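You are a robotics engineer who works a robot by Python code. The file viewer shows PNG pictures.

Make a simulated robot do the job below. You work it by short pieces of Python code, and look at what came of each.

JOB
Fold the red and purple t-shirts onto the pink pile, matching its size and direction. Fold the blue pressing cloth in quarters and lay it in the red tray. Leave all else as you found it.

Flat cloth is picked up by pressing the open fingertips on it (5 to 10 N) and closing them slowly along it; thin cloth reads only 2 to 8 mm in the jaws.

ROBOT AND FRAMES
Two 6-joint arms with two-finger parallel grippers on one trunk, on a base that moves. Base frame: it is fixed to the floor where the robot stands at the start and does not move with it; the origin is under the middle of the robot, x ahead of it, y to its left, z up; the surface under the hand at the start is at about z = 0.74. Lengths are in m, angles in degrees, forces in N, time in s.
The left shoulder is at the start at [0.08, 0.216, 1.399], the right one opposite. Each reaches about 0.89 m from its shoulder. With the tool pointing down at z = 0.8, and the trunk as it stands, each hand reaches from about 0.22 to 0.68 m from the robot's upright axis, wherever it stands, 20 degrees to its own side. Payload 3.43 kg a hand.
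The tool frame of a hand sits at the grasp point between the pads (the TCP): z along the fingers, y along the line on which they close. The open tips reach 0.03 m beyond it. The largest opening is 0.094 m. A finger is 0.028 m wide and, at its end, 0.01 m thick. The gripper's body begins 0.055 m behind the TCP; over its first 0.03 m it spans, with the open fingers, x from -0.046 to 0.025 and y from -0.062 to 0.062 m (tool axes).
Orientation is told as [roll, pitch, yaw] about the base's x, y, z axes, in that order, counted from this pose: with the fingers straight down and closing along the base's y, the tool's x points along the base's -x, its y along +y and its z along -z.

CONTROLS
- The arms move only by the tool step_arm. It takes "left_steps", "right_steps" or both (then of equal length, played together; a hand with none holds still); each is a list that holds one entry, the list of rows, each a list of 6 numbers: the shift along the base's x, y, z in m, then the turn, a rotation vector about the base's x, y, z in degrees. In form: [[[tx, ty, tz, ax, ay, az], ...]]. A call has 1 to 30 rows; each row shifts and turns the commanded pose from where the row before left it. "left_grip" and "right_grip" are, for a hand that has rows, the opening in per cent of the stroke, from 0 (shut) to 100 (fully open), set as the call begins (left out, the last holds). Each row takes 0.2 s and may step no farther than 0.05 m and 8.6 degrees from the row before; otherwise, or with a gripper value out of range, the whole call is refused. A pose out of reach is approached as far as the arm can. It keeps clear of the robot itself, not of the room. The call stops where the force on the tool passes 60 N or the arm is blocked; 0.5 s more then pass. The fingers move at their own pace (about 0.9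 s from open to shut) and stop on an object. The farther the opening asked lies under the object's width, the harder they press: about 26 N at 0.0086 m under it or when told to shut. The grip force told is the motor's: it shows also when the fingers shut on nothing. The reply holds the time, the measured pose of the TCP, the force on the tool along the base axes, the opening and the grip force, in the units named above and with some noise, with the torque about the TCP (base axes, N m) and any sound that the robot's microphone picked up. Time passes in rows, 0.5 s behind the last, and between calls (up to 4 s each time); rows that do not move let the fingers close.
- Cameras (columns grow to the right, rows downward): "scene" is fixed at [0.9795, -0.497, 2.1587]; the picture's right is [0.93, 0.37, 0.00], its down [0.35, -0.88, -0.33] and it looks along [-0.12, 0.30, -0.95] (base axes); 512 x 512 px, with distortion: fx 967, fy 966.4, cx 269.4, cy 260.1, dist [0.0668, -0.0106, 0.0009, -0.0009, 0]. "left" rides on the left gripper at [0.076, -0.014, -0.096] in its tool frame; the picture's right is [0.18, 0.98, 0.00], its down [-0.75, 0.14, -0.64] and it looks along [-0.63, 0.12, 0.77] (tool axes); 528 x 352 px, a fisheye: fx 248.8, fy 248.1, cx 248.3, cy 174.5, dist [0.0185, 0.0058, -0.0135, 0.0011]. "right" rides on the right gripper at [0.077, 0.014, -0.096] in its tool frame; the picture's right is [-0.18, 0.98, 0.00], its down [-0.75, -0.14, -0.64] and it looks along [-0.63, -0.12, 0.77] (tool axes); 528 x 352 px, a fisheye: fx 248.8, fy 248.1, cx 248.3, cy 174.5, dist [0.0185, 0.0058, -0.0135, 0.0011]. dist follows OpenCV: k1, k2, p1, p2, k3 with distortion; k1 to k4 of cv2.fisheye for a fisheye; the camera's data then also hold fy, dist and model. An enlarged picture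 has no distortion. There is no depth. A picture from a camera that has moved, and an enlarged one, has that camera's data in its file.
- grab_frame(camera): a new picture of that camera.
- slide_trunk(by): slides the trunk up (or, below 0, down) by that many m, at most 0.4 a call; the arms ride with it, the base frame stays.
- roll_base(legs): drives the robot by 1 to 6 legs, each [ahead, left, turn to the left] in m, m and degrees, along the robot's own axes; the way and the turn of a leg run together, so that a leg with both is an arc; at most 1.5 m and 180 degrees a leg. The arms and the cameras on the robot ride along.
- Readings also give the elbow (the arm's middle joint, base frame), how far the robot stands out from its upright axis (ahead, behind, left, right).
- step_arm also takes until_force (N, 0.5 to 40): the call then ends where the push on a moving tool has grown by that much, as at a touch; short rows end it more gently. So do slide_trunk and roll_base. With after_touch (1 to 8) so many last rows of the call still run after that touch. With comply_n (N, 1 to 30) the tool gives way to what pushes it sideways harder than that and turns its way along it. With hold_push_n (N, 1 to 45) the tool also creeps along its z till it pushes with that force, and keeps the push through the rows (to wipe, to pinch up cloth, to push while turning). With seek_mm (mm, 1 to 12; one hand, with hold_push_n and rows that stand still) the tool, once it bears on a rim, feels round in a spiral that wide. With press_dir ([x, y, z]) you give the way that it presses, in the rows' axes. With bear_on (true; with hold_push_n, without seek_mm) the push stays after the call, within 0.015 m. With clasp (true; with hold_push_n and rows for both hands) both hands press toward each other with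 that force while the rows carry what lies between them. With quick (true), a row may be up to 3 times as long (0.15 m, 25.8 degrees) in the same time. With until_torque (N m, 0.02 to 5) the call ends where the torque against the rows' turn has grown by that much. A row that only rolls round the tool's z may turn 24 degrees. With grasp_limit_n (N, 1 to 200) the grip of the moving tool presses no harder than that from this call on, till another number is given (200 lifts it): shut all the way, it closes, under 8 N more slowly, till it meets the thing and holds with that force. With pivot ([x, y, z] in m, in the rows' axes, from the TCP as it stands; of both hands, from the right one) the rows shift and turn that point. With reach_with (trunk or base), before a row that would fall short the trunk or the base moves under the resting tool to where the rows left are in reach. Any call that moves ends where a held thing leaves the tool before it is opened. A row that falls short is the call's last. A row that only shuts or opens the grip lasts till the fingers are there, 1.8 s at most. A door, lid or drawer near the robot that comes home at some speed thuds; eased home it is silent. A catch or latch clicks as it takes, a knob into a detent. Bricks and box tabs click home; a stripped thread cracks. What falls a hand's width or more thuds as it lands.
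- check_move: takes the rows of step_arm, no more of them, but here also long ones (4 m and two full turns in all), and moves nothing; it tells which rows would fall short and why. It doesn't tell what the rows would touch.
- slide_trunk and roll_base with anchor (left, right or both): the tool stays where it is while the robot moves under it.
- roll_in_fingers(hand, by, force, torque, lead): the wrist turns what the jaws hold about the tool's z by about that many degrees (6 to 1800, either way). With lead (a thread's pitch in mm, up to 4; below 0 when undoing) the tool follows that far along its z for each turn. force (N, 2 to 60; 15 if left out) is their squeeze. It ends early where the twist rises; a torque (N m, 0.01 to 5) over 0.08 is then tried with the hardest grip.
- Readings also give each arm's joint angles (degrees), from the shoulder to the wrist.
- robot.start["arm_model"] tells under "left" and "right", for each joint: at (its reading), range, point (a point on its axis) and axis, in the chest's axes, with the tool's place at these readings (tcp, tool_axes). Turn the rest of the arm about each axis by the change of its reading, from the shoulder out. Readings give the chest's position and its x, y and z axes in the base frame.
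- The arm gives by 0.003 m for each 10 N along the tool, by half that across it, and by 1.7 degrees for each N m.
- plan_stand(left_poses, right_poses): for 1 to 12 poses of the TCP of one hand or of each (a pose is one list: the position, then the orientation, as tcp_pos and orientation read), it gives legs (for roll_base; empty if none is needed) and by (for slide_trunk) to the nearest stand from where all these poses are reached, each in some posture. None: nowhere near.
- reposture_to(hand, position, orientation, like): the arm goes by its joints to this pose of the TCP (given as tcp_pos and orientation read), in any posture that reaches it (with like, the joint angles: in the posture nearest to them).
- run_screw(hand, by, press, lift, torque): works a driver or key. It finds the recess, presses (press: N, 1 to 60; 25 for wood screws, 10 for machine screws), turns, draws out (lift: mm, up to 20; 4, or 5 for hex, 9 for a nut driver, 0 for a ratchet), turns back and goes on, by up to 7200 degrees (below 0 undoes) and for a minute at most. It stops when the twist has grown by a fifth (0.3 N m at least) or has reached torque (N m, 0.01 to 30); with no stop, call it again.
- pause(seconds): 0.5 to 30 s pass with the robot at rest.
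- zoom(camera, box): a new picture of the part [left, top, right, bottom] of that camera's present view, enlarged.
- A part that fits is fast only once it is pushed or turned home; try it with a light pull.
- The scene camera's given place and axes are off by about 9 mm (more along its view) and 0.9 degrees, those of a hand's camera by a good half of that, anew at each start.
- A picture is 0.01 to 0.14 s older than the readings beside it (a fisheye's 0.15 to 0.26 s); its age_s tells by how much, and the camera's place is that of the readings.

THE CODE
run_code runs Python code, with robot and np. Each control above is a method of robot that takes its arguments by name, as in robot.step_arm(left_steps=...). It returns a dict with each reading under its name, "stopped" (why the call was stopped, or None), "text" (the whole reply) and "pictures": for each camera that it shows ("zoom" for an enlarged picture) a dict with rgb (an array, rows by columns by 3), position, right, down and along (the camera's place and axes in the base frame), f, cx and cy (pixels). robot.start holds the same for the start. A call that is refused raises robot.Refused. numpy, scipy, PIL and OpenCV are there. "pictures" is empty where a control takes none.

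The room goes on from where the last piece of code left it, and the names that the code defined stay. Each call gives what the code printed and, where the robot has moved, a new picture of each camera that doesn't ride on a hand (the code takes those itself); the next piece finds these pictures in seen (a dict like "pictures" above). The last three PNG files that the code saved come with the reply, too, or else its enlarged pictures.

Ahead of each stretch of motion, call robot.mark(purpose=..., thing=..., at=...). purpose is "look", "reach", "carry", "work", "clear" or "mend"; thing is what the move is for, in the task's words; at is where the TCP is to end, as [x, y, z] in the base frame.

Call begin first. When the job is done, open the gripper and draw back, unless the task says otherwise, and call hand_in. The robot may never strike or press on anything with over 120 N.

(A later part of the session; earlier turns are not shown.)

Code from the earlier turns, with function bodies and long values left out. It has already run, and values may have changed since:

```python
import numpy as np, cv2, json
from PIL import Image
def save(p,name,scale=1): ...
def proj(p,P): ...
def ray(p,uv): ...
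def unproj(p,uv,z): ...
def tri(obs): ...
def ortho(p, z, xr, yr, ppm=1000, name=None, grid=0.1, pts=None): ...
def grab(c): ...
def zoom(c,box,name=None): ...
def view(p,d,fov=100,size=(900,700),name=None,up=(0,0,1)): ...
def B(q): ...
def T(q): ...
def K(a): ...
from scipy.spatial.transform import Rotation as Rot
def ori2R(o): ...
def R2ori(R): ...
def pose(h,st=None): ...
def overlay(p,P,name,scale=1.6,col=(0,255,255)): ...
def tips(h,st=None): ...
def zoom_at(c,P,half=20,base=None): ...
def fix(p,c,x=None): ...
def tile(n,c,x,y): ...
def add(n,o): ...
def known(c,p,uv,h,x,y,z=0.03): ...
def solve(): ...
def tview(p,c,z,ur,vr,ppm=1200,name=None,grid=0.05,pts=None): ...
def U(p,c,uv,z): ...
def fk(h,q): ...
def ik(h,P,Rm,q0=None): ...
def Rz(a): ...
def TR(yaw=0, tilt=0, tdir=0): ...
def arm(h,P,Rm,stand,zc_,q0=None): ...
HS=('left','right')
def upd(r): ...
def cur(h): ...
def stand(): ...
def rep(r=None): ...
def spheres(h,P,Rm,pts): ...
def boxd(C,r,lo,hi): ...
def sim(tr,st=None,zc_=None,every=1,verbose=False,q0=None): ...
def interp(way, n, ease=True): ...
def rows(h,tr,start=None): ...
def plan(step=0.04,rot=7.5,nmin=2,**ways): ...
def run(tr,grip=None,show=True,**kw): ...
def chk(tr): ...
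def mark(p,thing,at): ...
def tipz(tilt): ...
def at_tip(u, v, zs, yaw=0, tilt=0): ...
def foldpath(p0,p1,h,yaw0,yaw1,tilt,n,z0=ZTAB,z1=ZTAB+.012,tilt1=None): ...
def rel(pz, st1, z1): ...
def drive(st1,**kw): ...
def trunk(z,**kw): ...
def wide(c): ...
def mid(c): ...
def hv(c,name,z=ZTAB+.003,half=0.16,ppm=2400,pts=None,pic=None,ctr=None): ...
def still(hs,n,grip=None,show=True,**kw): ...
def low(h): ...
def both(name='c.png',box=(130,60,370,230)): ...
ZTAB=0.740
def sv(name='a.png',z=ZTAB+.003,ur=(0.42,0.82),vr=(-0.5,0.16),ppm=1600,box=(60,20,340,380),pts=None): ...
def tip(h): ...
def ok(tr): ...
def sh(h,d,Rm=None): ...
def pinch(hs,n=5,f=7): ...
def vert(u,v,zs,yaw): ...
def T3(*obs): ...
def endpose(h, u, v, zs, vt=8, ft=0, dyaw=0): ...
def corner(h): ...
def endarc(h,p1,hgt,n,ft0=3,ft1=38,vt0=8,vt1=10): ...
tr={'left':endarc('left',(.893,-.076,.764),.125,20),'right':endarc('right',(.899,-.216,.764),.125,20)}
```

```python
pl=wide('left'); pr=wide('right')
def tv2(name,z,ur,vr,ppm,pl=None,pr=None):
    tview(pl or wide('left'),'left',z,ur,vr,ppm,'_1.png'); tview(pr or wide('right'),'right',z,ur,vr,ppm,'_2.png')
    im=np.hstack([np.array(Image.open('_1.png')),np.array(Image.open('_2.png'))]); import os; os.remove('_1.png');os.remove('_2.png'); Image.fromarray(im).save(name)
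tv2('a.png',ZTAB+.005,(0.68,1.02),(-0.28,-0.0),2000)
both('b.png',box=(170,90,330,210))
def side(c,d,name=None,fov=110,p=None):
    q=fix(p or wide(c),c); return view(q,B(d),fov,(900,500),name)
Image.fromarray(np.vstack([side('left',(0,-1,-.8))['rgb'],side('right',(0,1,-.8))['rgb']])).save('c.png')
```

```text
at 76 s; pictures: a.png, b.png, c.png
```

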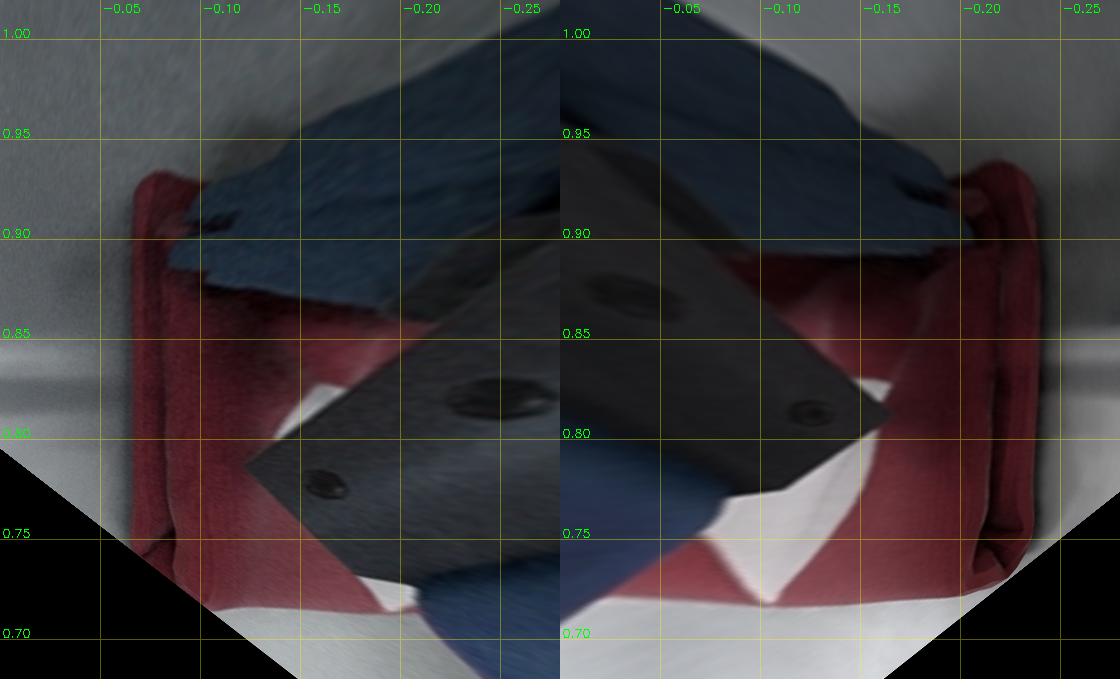

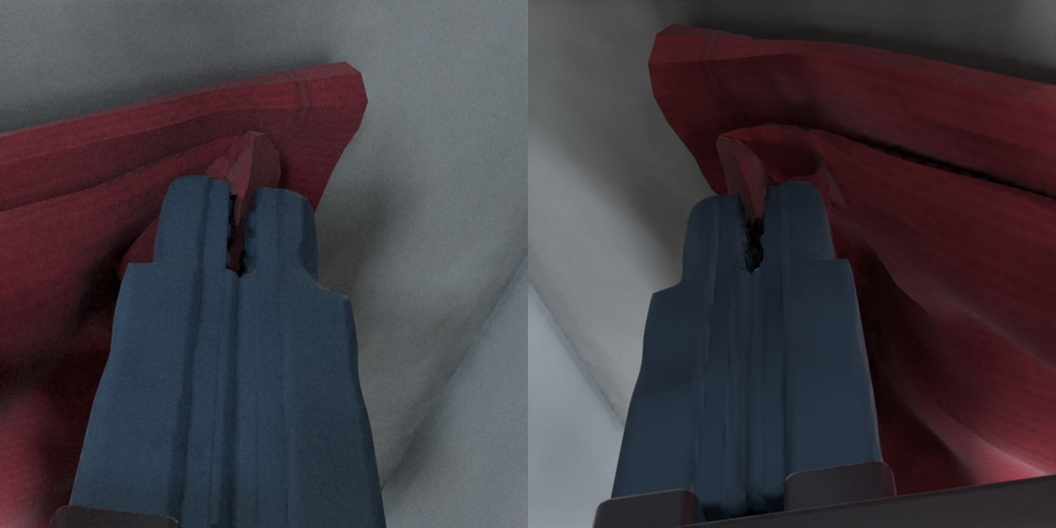

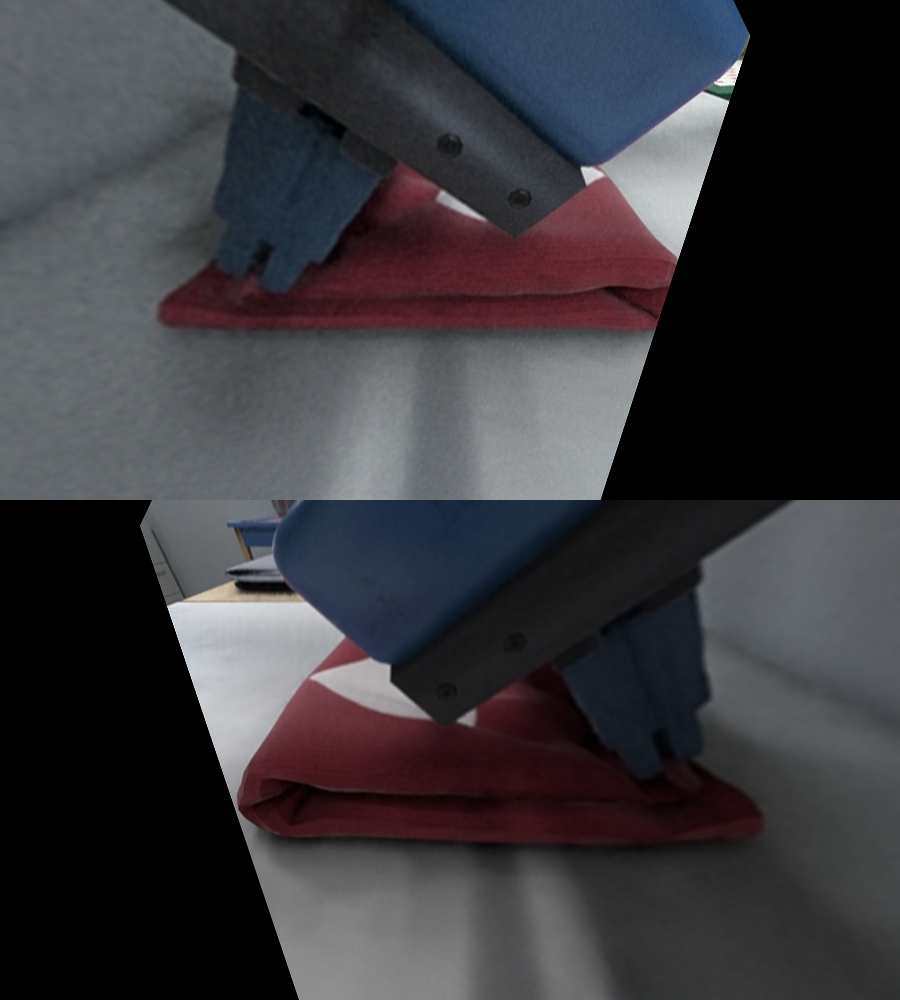

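```python
mark('clear','red t-shirt',cur('left')[0]+np.array([0,.02,.06]))
run({h:[sh(h,(.004,0,.003)),sh(h,(.011,0,.008)),sh(h,(.022,0,.009)),sh(h,(.034,0,.010)),sh(h,(.042,0,.016))] for h in HS},grip=30,show=False)
hl=at_tip(.875,-.055,ZTAB+.075,-25,32); hr=at_tip(.875,-.24,ZTAB+.075,25,32)
tr=plan(step=.03,left=[sh('left',(-.004,.003,.025)),hl],right=[sh('right',(-.004,-.003,.025)),hr])
if ok(tr):
    run(tr,grip=55); tv2('a.png',ZTAB+.02,(0.68,1.0),(-0.28,-0.0),2000); both('b.png',box=(60,0,460,260)); p=sv('c.png')
```

```text
14 rows 0.014 7.0 {'err': 0.0, 'shelf': -0.027, 'table': 0.083, 'arms': 0.027, 'lim': 40.13} every row is in reach
at 78 s; pictures: scene
```

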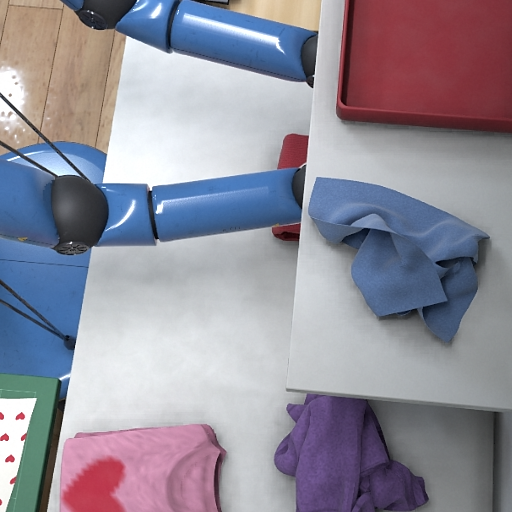

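```python
rep(); print(sim({h:[cur(h)] for h in HS}))
tv2('a.png',ZTAB+.018,(0.68,1.0),(-0.28,-0.0),2000); both('b.png',box=(110,60,390,230))
Image.fromarray(np.vstack([side('left',(0,-1,-.8))['rgb'],side('right',(0,1,-.8))['rgb']])).save('c.png')
```

```text
left [ 0.9154 -0.0844  0.8024] dir [ 0.6  -0.17 -0.78] y [0.79 0.   0.61] w 0.0281 gf 0.0 F [-0.7  0.5 -0.4]
right [ 0.9215 -0.2083  0.8026] dir [ 0.6   0.18 -0.78] y [-0.79 -0.01 -0.61] w 0.0283 gf 0.0 F [-0.2  0.4  0.7]
stand [ 0.187 -0.157 -0.1  ] 1.28 t 77.9
{'err': 0.0, 'shelf': 0.029, 'table': 0.068, 'arms': 0.024, 'lim': 55.064}
at 78 s; pictures: a.png, b.png, c.png
```

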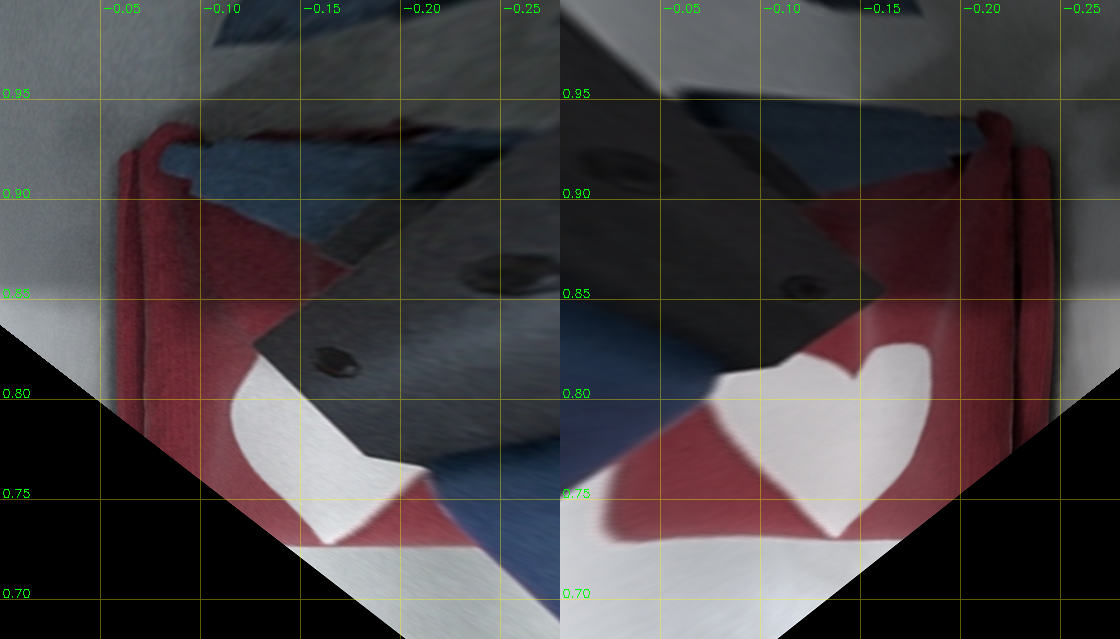

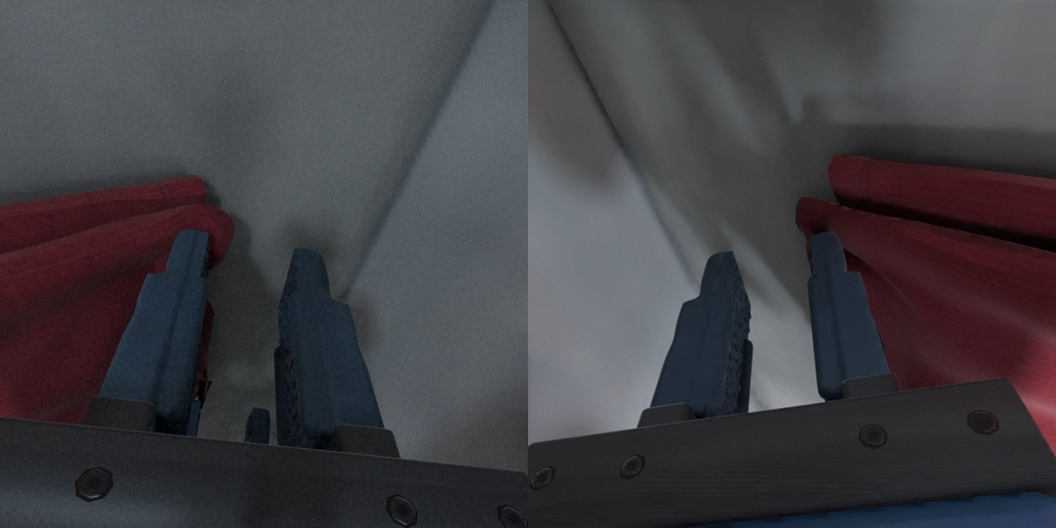

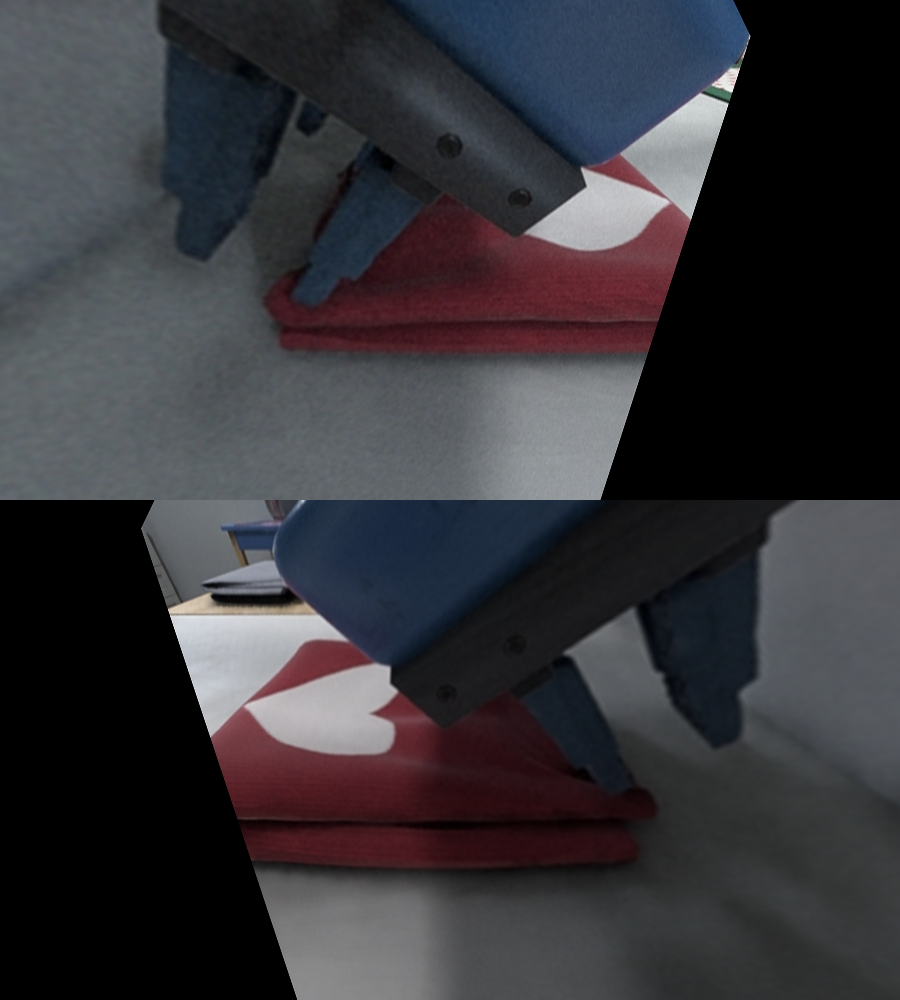

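```python
cl,cr=corner('left'),corner('right'); print(cl,cr)
def way(h,c,s):
    return [endpose(h,c[0]+.022,c[1],c[2]+.004,10,41),endpose(h,c[0]+.026,c[1],c[2]+.03,10,52),endpose(h,c[0]-.03,c[1],c[2]+.04,10,52),endpose(h,.80,c[1]+.003*s,.822,10,42),endpose(h,.745,c[1]+.004*s,.80,10,25)]
tr=plan(step=.025,left=way('left',cl,1),right=way('right',cr,-1))
if ok(tr):
    mark('reach','red t-shirt',tr['left'][-1][0]); run(tr); tv2('a.png',ZTAB+.02,(0.68,1.0),(-0.28,-0.0),2000)
    Image.fromarray(np.vstack([side('left',(.5,-1,-.8))['rgb'],side('right',(.5,1,-.8))['rgb']])).save('b.png'); p=sv('c.png')
```

```text
[ 0.93471867 -0.07626802  0.77706482] [ 0.94112754 -0.21623121  0.77744237]
18 rows 0.024 4.4 {'err': 0.0, 'shelf': 0.032, 'table': 0.066, 'arms': 0.024, 'lim': 29.471} every row is in reach
left [ 0.7318 -0.0801  0.8294] dir [ 0.42 -0.17 -0.89] y [ 0.9  -0.    0.43] w 0.0281 gf 0.1 F [-0.2 -0.7 -1.7]
right [ 0.7308 -0.212   0.8286] dir [ 0.42  0.17 -0.89] y [-0.91  0.   -0.43] w 0.0283 gf 0.1 F [-0.2  1.4  2.1]
stand [ 0.187 -0.156 -0.1  ] 1.28 t 82.0
at 82 s; pictures: scene, a.png, b.png, c.png
```

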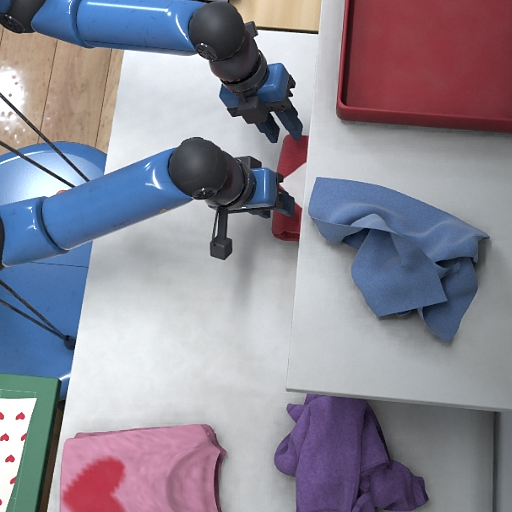

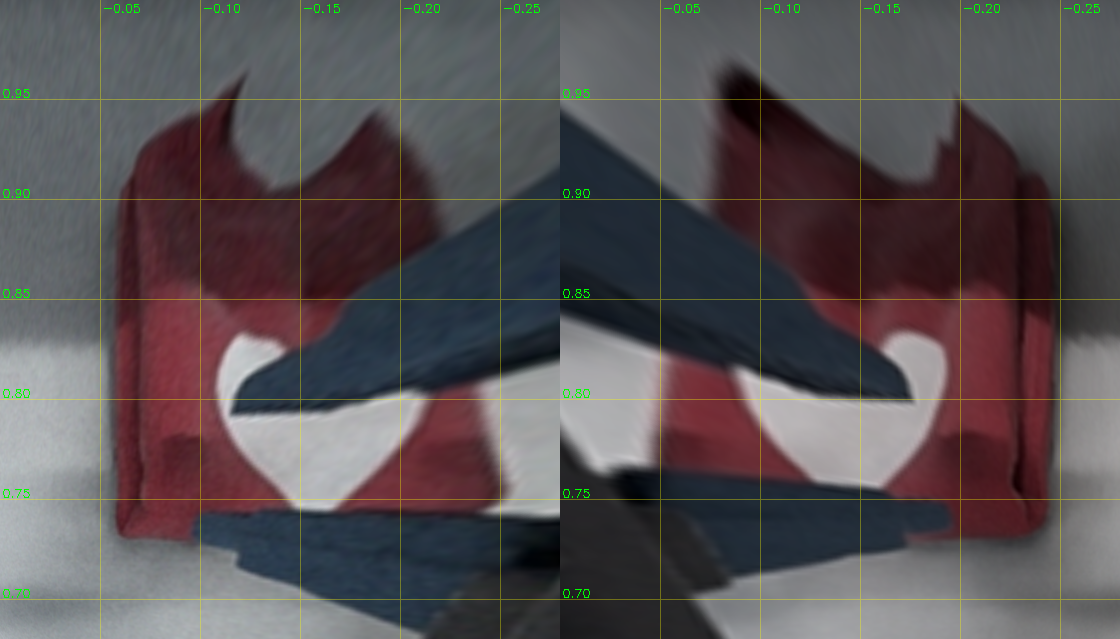

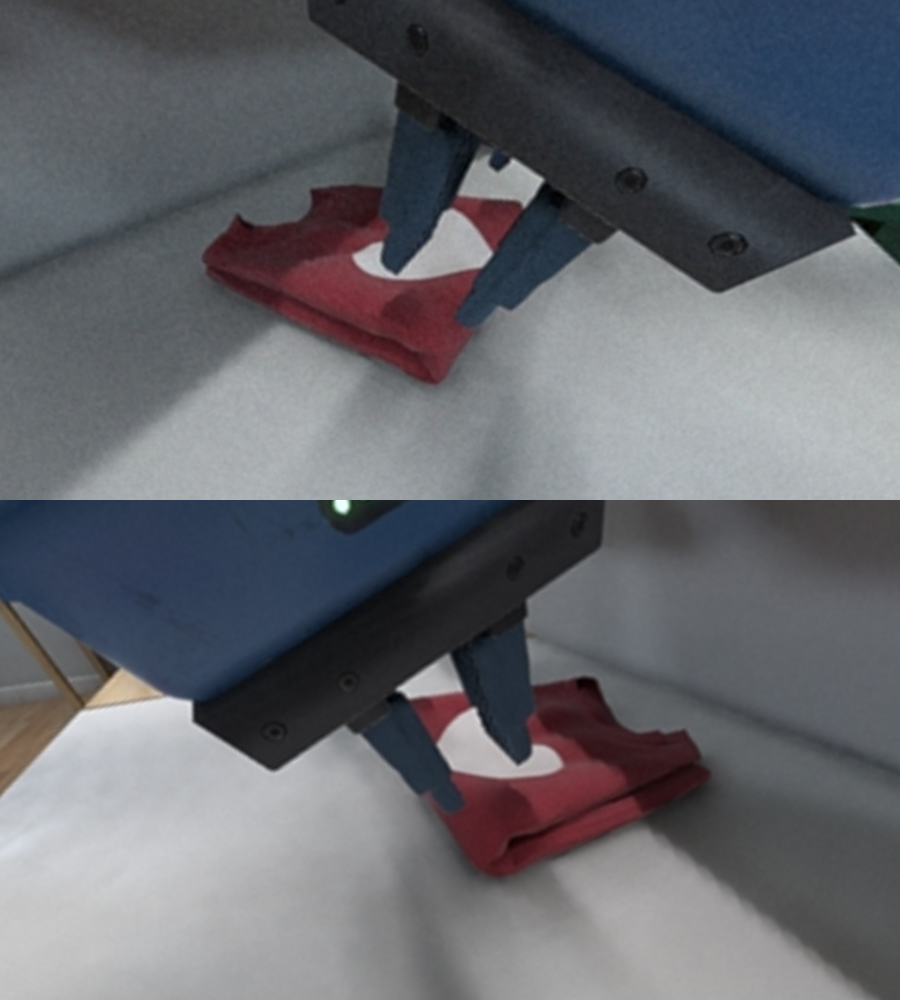

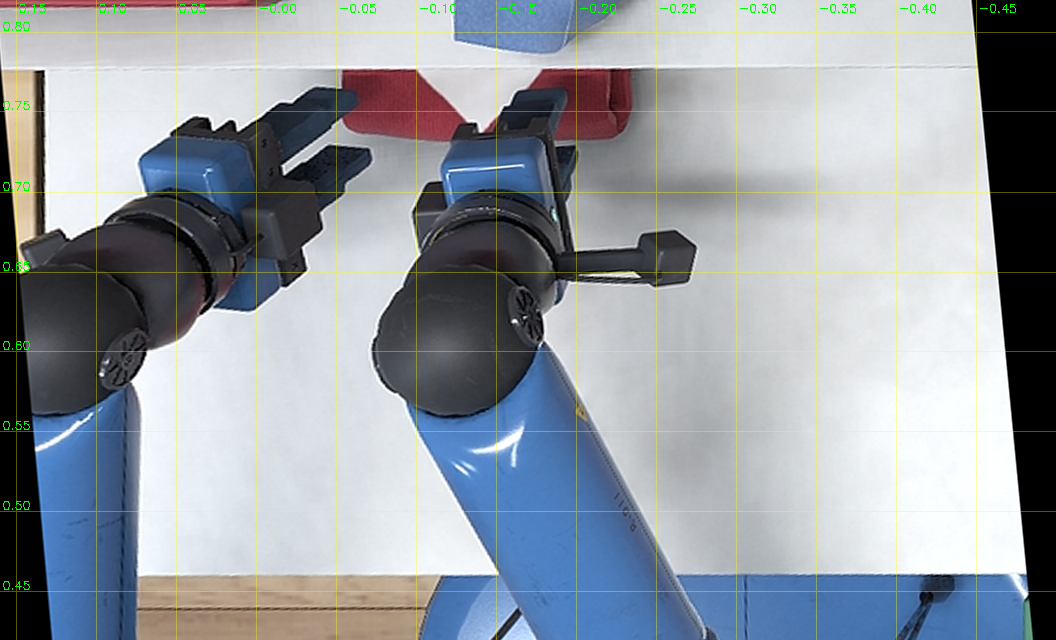

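```python
PA=10.5; PO=np.array([0.489,-0.655,0]); pa=Rz(PA)@np.array([1.,0,0]); pb=Rz(PA)@np.array([0,1.,0])
def pilepose(h,s,z,half=.072,vt=10,ft=35,off=0):
    P,Rm=endpose(h,s,(half if h=='left' else -half)+off,z,vt,ft)
    return PO+Rz(PA)@P,Rz(PA)@Rm
def laypath(h,n,s0=.225,s1=.022,z0=.975,z1=.787,**k):
    out=[]
    for t in np.arange(1,n+1)/n:
        a=np.pi/2*t; x=.6*t+.4*np.sin(a); y=.6*t+.4*(1-np.cos(a))
        out.append(pilepose(h,s0+(s1-s0)*x,z0+(z1-z0)*y,**k))
    return out
for st in[(0.165,-0.17,-25),(0.165,-0.17,-35),(0.15,-0.17,-15)]:
  for zc_ in(1.28,1.38):
    for ft in (20,35):
      tr={h:[pilepose(h,.225,.99,ft=ft)]+laypath(h,4,ft=ft) for h in HS}
      print(st,zc_,ft,sim(tr,st,zc_))
tr={h:[pilepose(h,.225,.99,ft=25)]+laypath(h,4,ft=25) for h in HS}; sim(tr,(0.165,-0.17,-25),1.38,verbose=True)
```

```text
(0.165, -0.17, -25) 1.28 20 {'err': 0.0, 'shelf': 0.036, 'table': 0.102, 'arms': -0.005, 'lim': 2.003}
(0.165, -0.17, -25) 1.28 35 {'err': 0.0, 'shelf': 0.042, 'table': 0.078, 'arms': -0.023, 'lim': 11.006}
(0.165, -0.17, -25) 1.38 20 {'err': 0.0, 'shelf': 0.036, 'table': 0.102, 'arms': -0.006, 'lim': 15.606}
(0.165, -0.17, -25) 1.38 35 {'err': 0.01, 'shelf': 0.042, 'table': 0.078, 'arms': -0.018, 'lim': 8.028}
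(0.165, -0.17, -35) 1.28 20 {'err': 0.0, 'shelf': 0.036, 'table': 0.102, 'arms': 0.001, 'lim': 4.764}
(0.165, -0.17, -35) 1.28 35 {'err': 0.0, 'shelf': 0.042, 'table': 0.078, 'arms': -0.015, 'lim': 11.4}
(0.165, -0.17, -35) 1.38 20 {'err': 0.0, 'shelf': 0.036, 'table': 0.102, 'arms': 0.004, 'lim': 17.582}
(0.165, -0.17, -35) 1.38 35 {'err': 0.0, 'shelf': 0.042, 'table': 0.078, 'arms': -0.007, 'lim': 9.208}
(0.15, -0.17, -15) 1.28 20 {'err': 0.003, 'shelf': 0.036, 'table': 0.102, 'arms': -0.01, 'lim': 0.0}
(0.15, -0.17, -15) 1.28 35 {'err': 0.0, 'shelf': 0.042, 'table': 0.078, 'arms': -0.029, 'lim': 8.471}
(0.15, -0.17, -15) 1.38 20 {'err': 0.018, 'shelf': 0.036, 'table': 0.102, 'arms': -0.013, 'lim': 10.486}
(0.15, -0.17, -15) 1.38 35 {'err': 0.03, 'shelf': 0.042, 'table': 0.078, 'arms': -0.026, 'lim': 6.408}
0 l q[-38  43  64 -21 -90 -22] e0.000 sh0.037 tb0.302 r q[   9   43   65   25  -96 -132] e0.000 sh0.126 tb0.302 arms 0.028
1 l q[-44  39  63 -22 -87 -15] e0.000 sh0.113 tb0.254 r q[  14   33   73   26  -97 -136] e0.000 sh0.170 tb0.254 arms 0.024
2 l q[-50  37  59 -24 -83  -7] e0.000 sh0.183 tb0.208 r q[  19   26   77   26  -96 -142] e0.000 sh0.225 tb0.209 arms 0.010
3 l q[-55  38  48 -25 -76   2] e0.000 sh0.246 tb0.151 r q[  23   21   76   27  -92 -149] e0.000 sh0.282 tb0.153 arms -0.004
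4 l q[-58  48  18 -30 -60  15] e0.000 sh0.301 tb0.094 r q[  27   18   69   27  -86 -156] e0.000 sh0.331 tb0.094 arms -0.011
at 82 s; pictures: none, as the robot has not moved
```

```python
for st in[(0.165,-0.17,-25),(0.165,-0.18,-35)]:
  for zc_ in(1.30,1.36):
    for vl,vr,ft in[(25,10,20),(25,20,20),(25,15,12),(30,15,20)]:
      kk={'left':vl,'right':vr}
      tr={h:[pilepose(h,.225,.99,ft=ft+5,vt=kk[h])]+laypath(h,3,ft=ft,vt=kk[h]) for h in HS}
      print(st,zc_,vl,vr,ft,sim(tr,st,zc_))
```

```text
(0.165, -0.17, -25) 1.3 25 10 20 {'err': 0.0, 'shelf': 0.037, 'table': 0.096, 'arms': 0.024, 'lim': 4.304}
(0.165, -0.17, -25) 1.3 25 20 20 {'err': 0.0, 'shelf': 0.037, 'table': 0.096, 'arms': 0.032, 'lim': 1.743}
(0.165, -0.17, -25) 1.3 25 15 12 {'err': 0.002, 'shelf': 0.035, 'table': 0.106, 'arms': 0.042, 'lim': 0.0}
(0.165, -0.17, -25) 1.3 30 15 20 {'err': 0.0, 'shelf': 0.037, 'table': 0.092, 'arms': 0.039, 'lim': 2.879}
(0.165, -0.17, -25) 1.36 25 10 20 {'err': 0.0, 'shelf': 0.037, 'table': 0.096, 'arms': 0.027, 'lim': 12.527}
(0.165, -0.17, -25) 1.36 25 20 20 {'err': 0.0, 'shelf': 0.037, 'table': 0.096, 'arms': 0.041, 'lim': 9.687}
(0.165, -0.17, -25) 1.36 25 15 12 {'err': 0.0, 'shelf': 0.035, 'table': 0.106, 'arms': 0.046, 'lim': 7.956}
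(0.165, -0.17, -25) 1.36 30 15 20 {'err': 0.0, 'shelf': 0.037, 'table': 0.092, 'arms': 0.047, 'lim': 10.916}
(0.165, -0.18, -35) 1.3 25 10 20 {'err': 0.0, 'shelf': 0.037, 'table': 0.096, 'arms': 0.037, 'lim': 9.07}
(0.165, -0.18, -35) 1.3 25 20 20 {'err': 0.0, 'shelf': 0.037, 'table': 0.096, 'arms': 0.049, 'lim': 7.045}
(0.165, -0.18, -35) 1.3 25 15 12 {'err': 0.0, 'shelf': 0.035, 'table': 0.106, 'arms': 0.054, 'lim': 5.368}
(0.165, -0.18, -35) 1.3 30 15 20 {'err': 0.0, 'shelf': 0.037, 'table': 0.092, 'arms': 0.056, 'lim': 7.981}
(0.165, -0.18, -35) 1.36 25 10 20 {'err': 0.0, 'shelf': 0.037, 'table': 0.096, 'arms': 0.043, 'lim': 17.381}
(0.165, -0.18, -35) 1.36 25 20 20 {'err': 0.0, 'shelf': 0.037, 'table': 0.096, 'arms': 0.062, 'lim': 15.678}
(0.165, -0.18, -35) 1.36 25 15 12 {'err': 0.0, 'shelf': 0.035, 'table': 0.106, 'arms': 0.061, 'lim': 14.208}
(0.165, -0.18, -35) 1.36 30 15 20 {'err': 0.0, 'shelf': 0.037, 'table': 0.092, 'arms': 0.067, 'lim': 16.247}
at 82 s; pictures: none, as the robot has not moved
```

```python
gL=endpose('left',.751,-.072,ZTAB+.013,15,15); gR=endpose('right',.751,-.222,ZTAB+.013,12,15)
tr=plan(step=.015,left=[endpose('left',.748,-.072,ZTAB+.04,14,17),gL],right=[endpose('right',.748,-.222,ZTAB+.04,12,17),gR])
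if ok(tr):
    mark('reach','red t-shirt',gL[0]); run(tr,grip=56,show=False); pinch(HS,6); both(box=(110,30,400,250))
    Image.fromarray(np.vstack([side('left',(.5,-1,-.8))['rgb'],side('right',(.5,1,-.8))['rgb']])).save('b.png')
```

```text
5 rows 0.013 3.8 {'err': 0.0, 'shelf': 0.057, 'table': 0.078, 'arms': 0.037, 'lim': 25.926} every row is in reach
low [np.float64(0.7424), np.float64(0.7425)] [6.5, 7.5]
left [ 0.7416 -0.0778  0.7775] dir [ 0.26 -0.26 -0.93] y [0.96 0.01 0.27] w 0.0082 gf 25.6 F [-0.5 -1.2  6.7]
right [ 0.7431 -0.2147  0.7795] dir [ 0.26  0.21 -0.94] y [-0.96 -0.   -0.27] w 0.0088 gf 25.5 F [3.1 1.4 7.1]
stand [ 0.185 -0.157 -0.1  ] 1.28 t 86.8
at 87 s; pictures: scene, c.png, b.png
```

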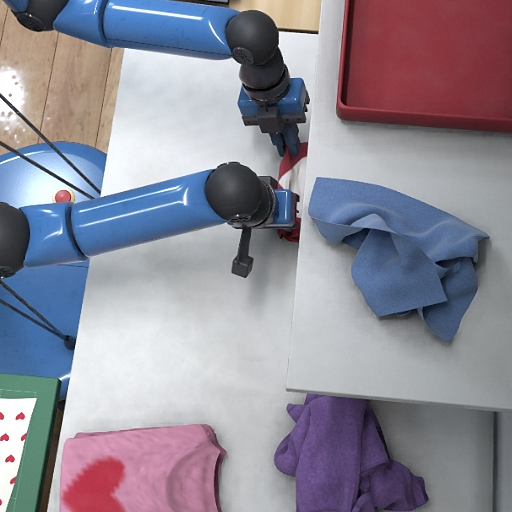

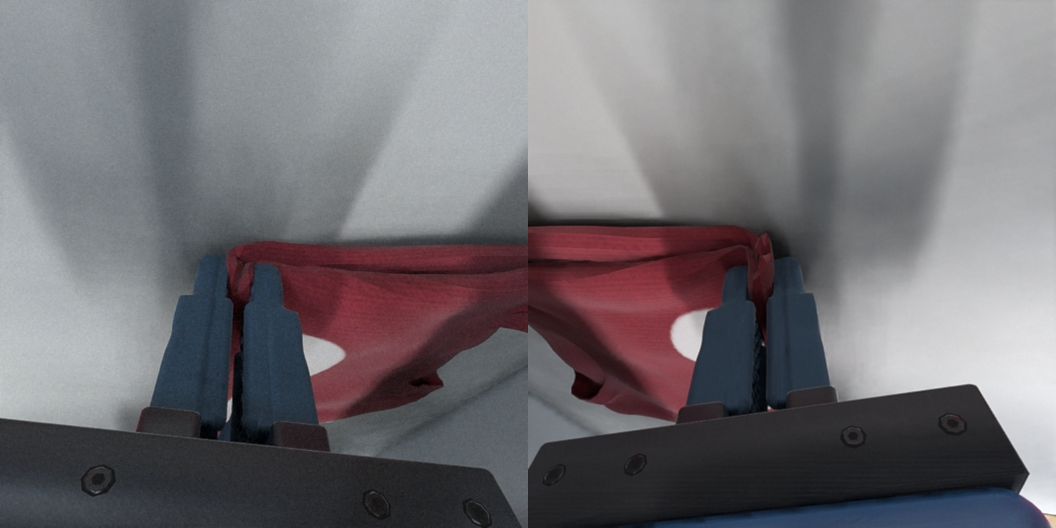

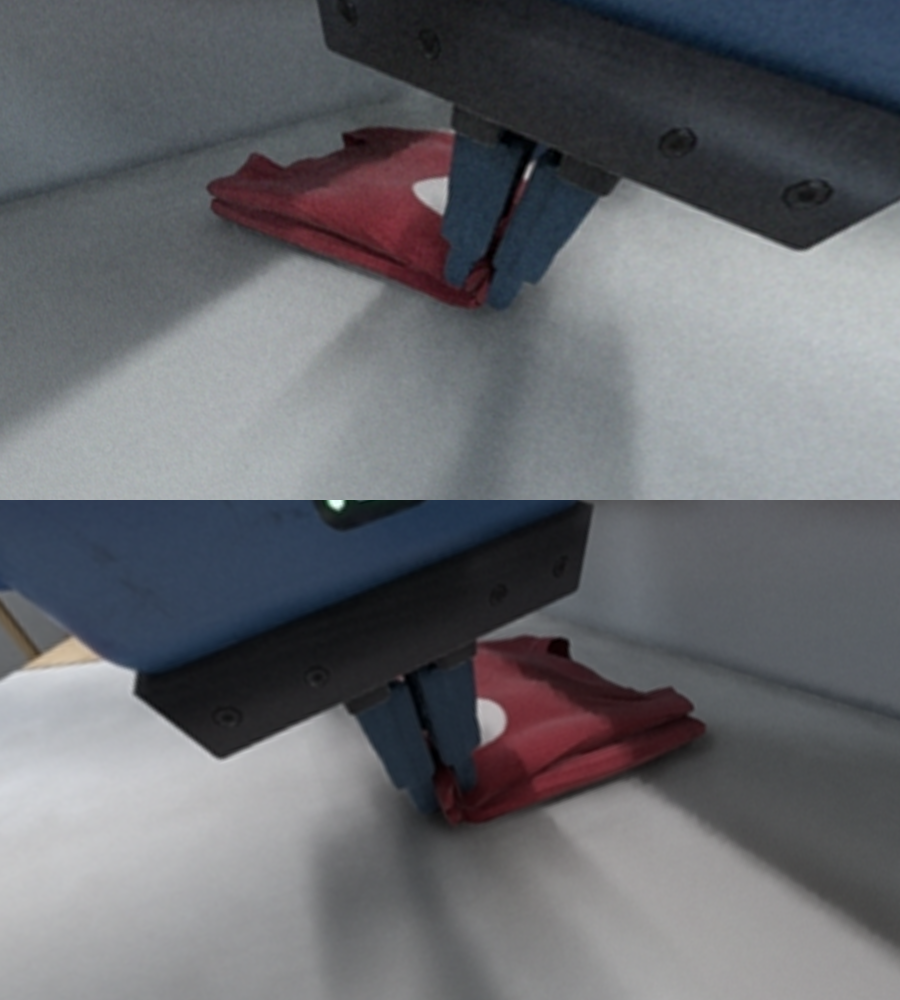

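```python
cl,cr=corner('left'),corner('right'); print(cl,cr)
tr=plan(step=.025,left=[endpose('left',.715,cl[1],.79,16,18),endpose('left',.67,cl[1],.86,18,22),endpose('left',.66,cl[1],.915,20,24)],right=[endpose('right',.715,cr[1],.79,12,18),endpose('right',.67,cr[1],.86,13,22),endpose('right',.66,cr[1],.915,14,24)])
if ok(tr):
    mark('carry','red t-shirt',pilepose('left',.022,.787)[0]); run(tr,show=False); trunk(1.36)
    Image.fromarray(np.hstack([view(fix(wide('left'),'left'),B((.2,-.6,-1)),90,(520,600),up=B((0,-1,0)))['rgb'],view(fix(wide('right'),'right'),B((.2,.6,-1)),90,(520,600),up=B((0,1,0)))['rgb']])).save('b.png')
    save(zoom('scene',[130,60,330,260]),'a.png',1.6)
```

```text
[ 0.75022668 -0.07256686  0.74617649] [ 0.7516785  -0.22150355  0.74847007]
11 rows 0.023 1.2 {'err': 0.0, 'shelf': 0.068, 'table': 0.078, 'arms': 0.051, 'lim': 6.21} every row is in reach
left [ 0.6473 -0.0746  1.0199] dir [ 0.37 -0.34 -0.86] y [ 0.92 -0.01  0.4 ] w 0.0076 gf 25.7 F [ 0.3 -0.1 -2. ]
right [ 0.6471 -0.2158  1.0201] dir [ 0.39  0.24 -0.89] y [-0.92  0.   -0.4 ] w 0.008 gf 26.1 F [-0.3  2.   0.4]
stand [ 0.187 -0.156 -0.1  ] 1.36 t 91.3
at 92 s; pictures: scene, b.png, a.png
```

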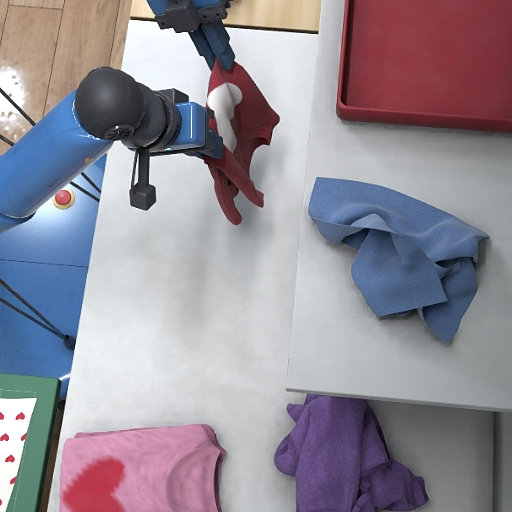

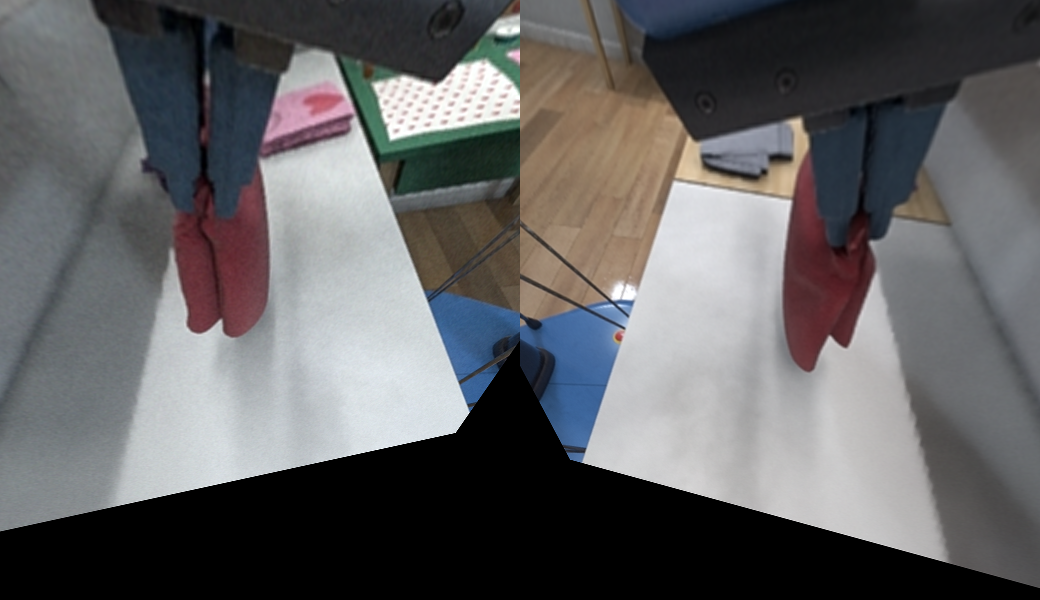

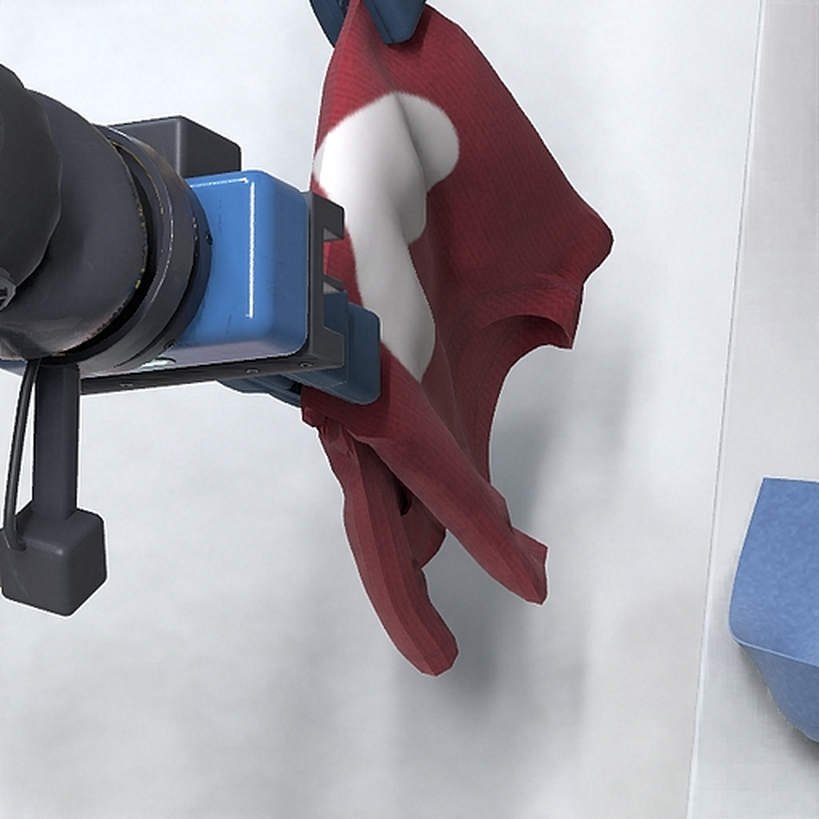

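```python
zs_=zoom('scene',[130,60,330,260])
vr_=view(fix(wide('right'),'right'),B((.2,.6,-1)),90,(520,600),up=B((0,1,0))); vl_=view(fix(wide('left'),'left'),B((.2,-.6,-1)),90,(520,600),up=B((0,-1,0)))
fs=fix(zs_,'scene')
for nm,o in [('hem R',[(fs,(437/1.6,672/1.6)),(vr_,(806-520,369))]),('shoulder R',[(fs,(542/1.6,602/1.6)),(vr_,(845-520,346))]),('shoulder L',[(fs,(608/1.6,240/1.6)),(vl_,(195,331))])]:
    X,e=tri(o); print(nm,T(X).round(3),np.round(e,4))
print(corner('left'),corner('right'))
drive((0.165,-0.17,-30))
```

```text
hem R [ 0.685 -0.24   0.81 ] [0.0006 0.0006]
shoulder R [ 0.722 -0.221  0.837] [0.0004 0.0004]
shoulder L [ 0.73  -0.08   0.841] [0.0016 0.0016]
[ 0.66033834 -0.07214032  0.98979176] [ 0.65997082 -0.22179394  0.99042956]
left [ 0.6065 -0.325   1.0206] dir [ 0.15 -0.48 -0.86] y [ 0.8  -0.46  0.4 ] w 0.0073 gf 25.6 F [ 1.2 -0.7 -1.1]
right [ 0.5369 -0.4483  1.0202] dir [ 0.45  0.01 -0.89] y [-0.8   0.45 -0.4 ] w 0.0078 gf 26.4 F [ 0.   2.6 -0.3]
stand [  0.166  -0.169 -29.3  ] 1.36 t 93.8
at 94 s; pictures: scene, 215_zoom.png, 216_zoom.png, 217_zoom.png
```

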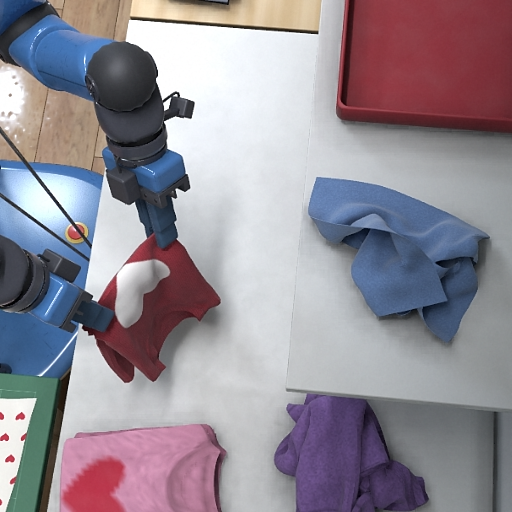

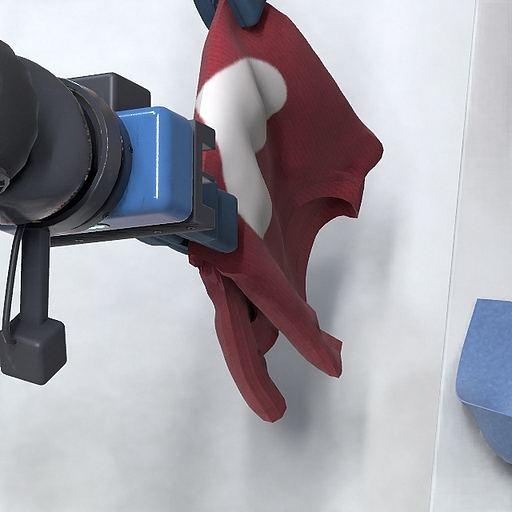

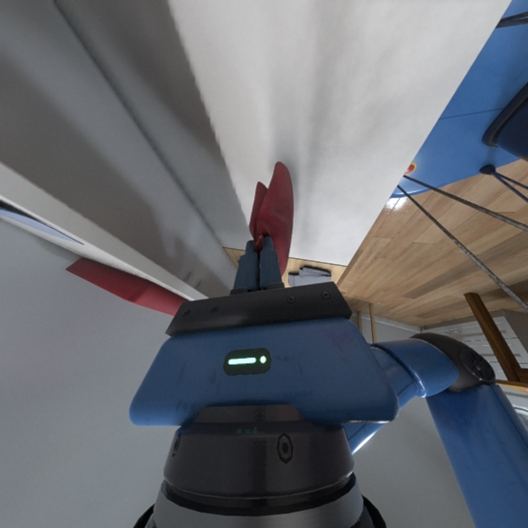

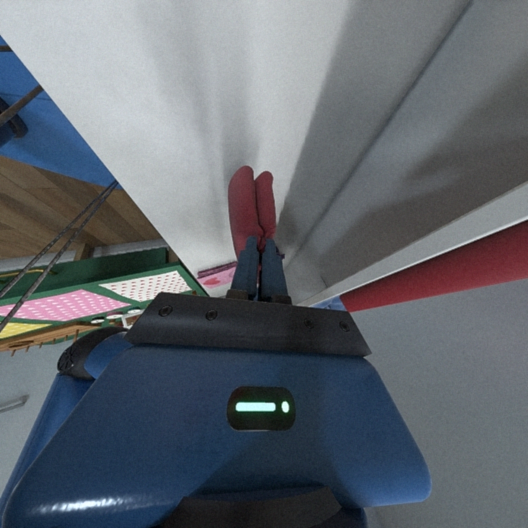

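```python
def pair(c,yaw,half,vl,vr,ft):
    out={}
    for h,s,vt in(('left',1,vl),('right',-1,vr)):
        P,Rm=endpose(h,0,s*half,0,vt,ft); out[h]=(np.array(c)+Rz(yaw)@P,Rz(yaw)@Rm)
    return out
def pairpath(keys,n,ease=True):
    from scipy.interpolate import PchipInterpolator
    Kk=np.array(keys,float); d=np.linalg.norm(np.diff(Kk[:,:3],axis=0),axis=1)+np.abs(np.diff(Kk[:,3]))*0.002+1e-3; s=np.r_[0,np.cumsum(d)];s/=s[-1]
    t=np.arange(1,n+1)/n
    if ease: t=np.clip(.5*t+.5*(3*t*t-2*t**3),0,1)
    Q=PchipInterpolator(s,Kk)(t); ps=[pair(q[:3],*q[3:]) for q in Q]
    return {h:[p[h] for p in ps] for h in HS}
def pairnow():
    cl,cr=corner('left'),corner('right'); d=cl-cr
    return list((cl+cr)/2)+[np.degrees(np.arctan2(d[1],d[0]))-90,np.linalg.norm(d[:2])/2]
def pk(s,z,off=0): q=PO+pa*s+pb*off; return [q[0],q[1],z,PA]
k0=pairnow()+[20,14,24]; print(k0)
H=.075
tr=pairpath([k0,[.665,-.53,.992,-3,H,22,14,24],pk(.208,.988)+[H,24,15,24]],14)
if ok(tr):
    run(tr,show=False)
    tr=pairpath([pairnow()+[24,15,24],pk(.178,.952)+[H,24,15,24],pk(.11,.893)+[H,24,15,23]],8)
    if ok(tr):
        run(tr); save(zoom('scene',[20,330,280,512]),'a.png',1.8)
        Image.fromarray(np.hstack([view(fix(wide('left'),'left'),B((.3,-.8,-1)),100,(520,600),up=B((0,-1,0)))['rgb'],view(fix(wide('right'),'right'),B((0,.8,-1)),100,(520,600),up=B((0,1,0)))['rgb']])).save('b.png')
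```

```text
[np.float64(0.5821446477785381), np.float64(-0.3946282541867052), np.float64(0.990527422835989), np.float64(-29.468901951337862), np.float64(0.07499599233247388), 20, 14, 24]
14 rows 0.026 3.6 {'err': 0.0, 'shelf': 0.052, 'table': 0.215, 'arms': 0.068, 'lim': 6.903} every row is in reach
8 rows 0.021 0.6 {'err': 0.0, 'shelf': 0.063, 'table': 0.203, 'arms': 0.063, 'lim': 15.677} every row is in reach
left [ 0.5708 -0.5634  0.923 ] dir [ 0.43 -0.33 -0.84] y [0.9  0.17 0.4 ] w 0.0073 gf 25.4 F [ 0.5 -2.  -1.7]
right [ 0.5975 -0.7061  0.9227] dir [ 0.33  0.33 -0.89] y [-0.9  -0.18 -0.4 ] w 0.0078 gf 25.6 F [ 0.9  3.7 -0.3]
stand [  0.165  -0.17  -29.3  ] 1.36 t 100.8
at 101 s; pictures: scene, a.png, b.png
```

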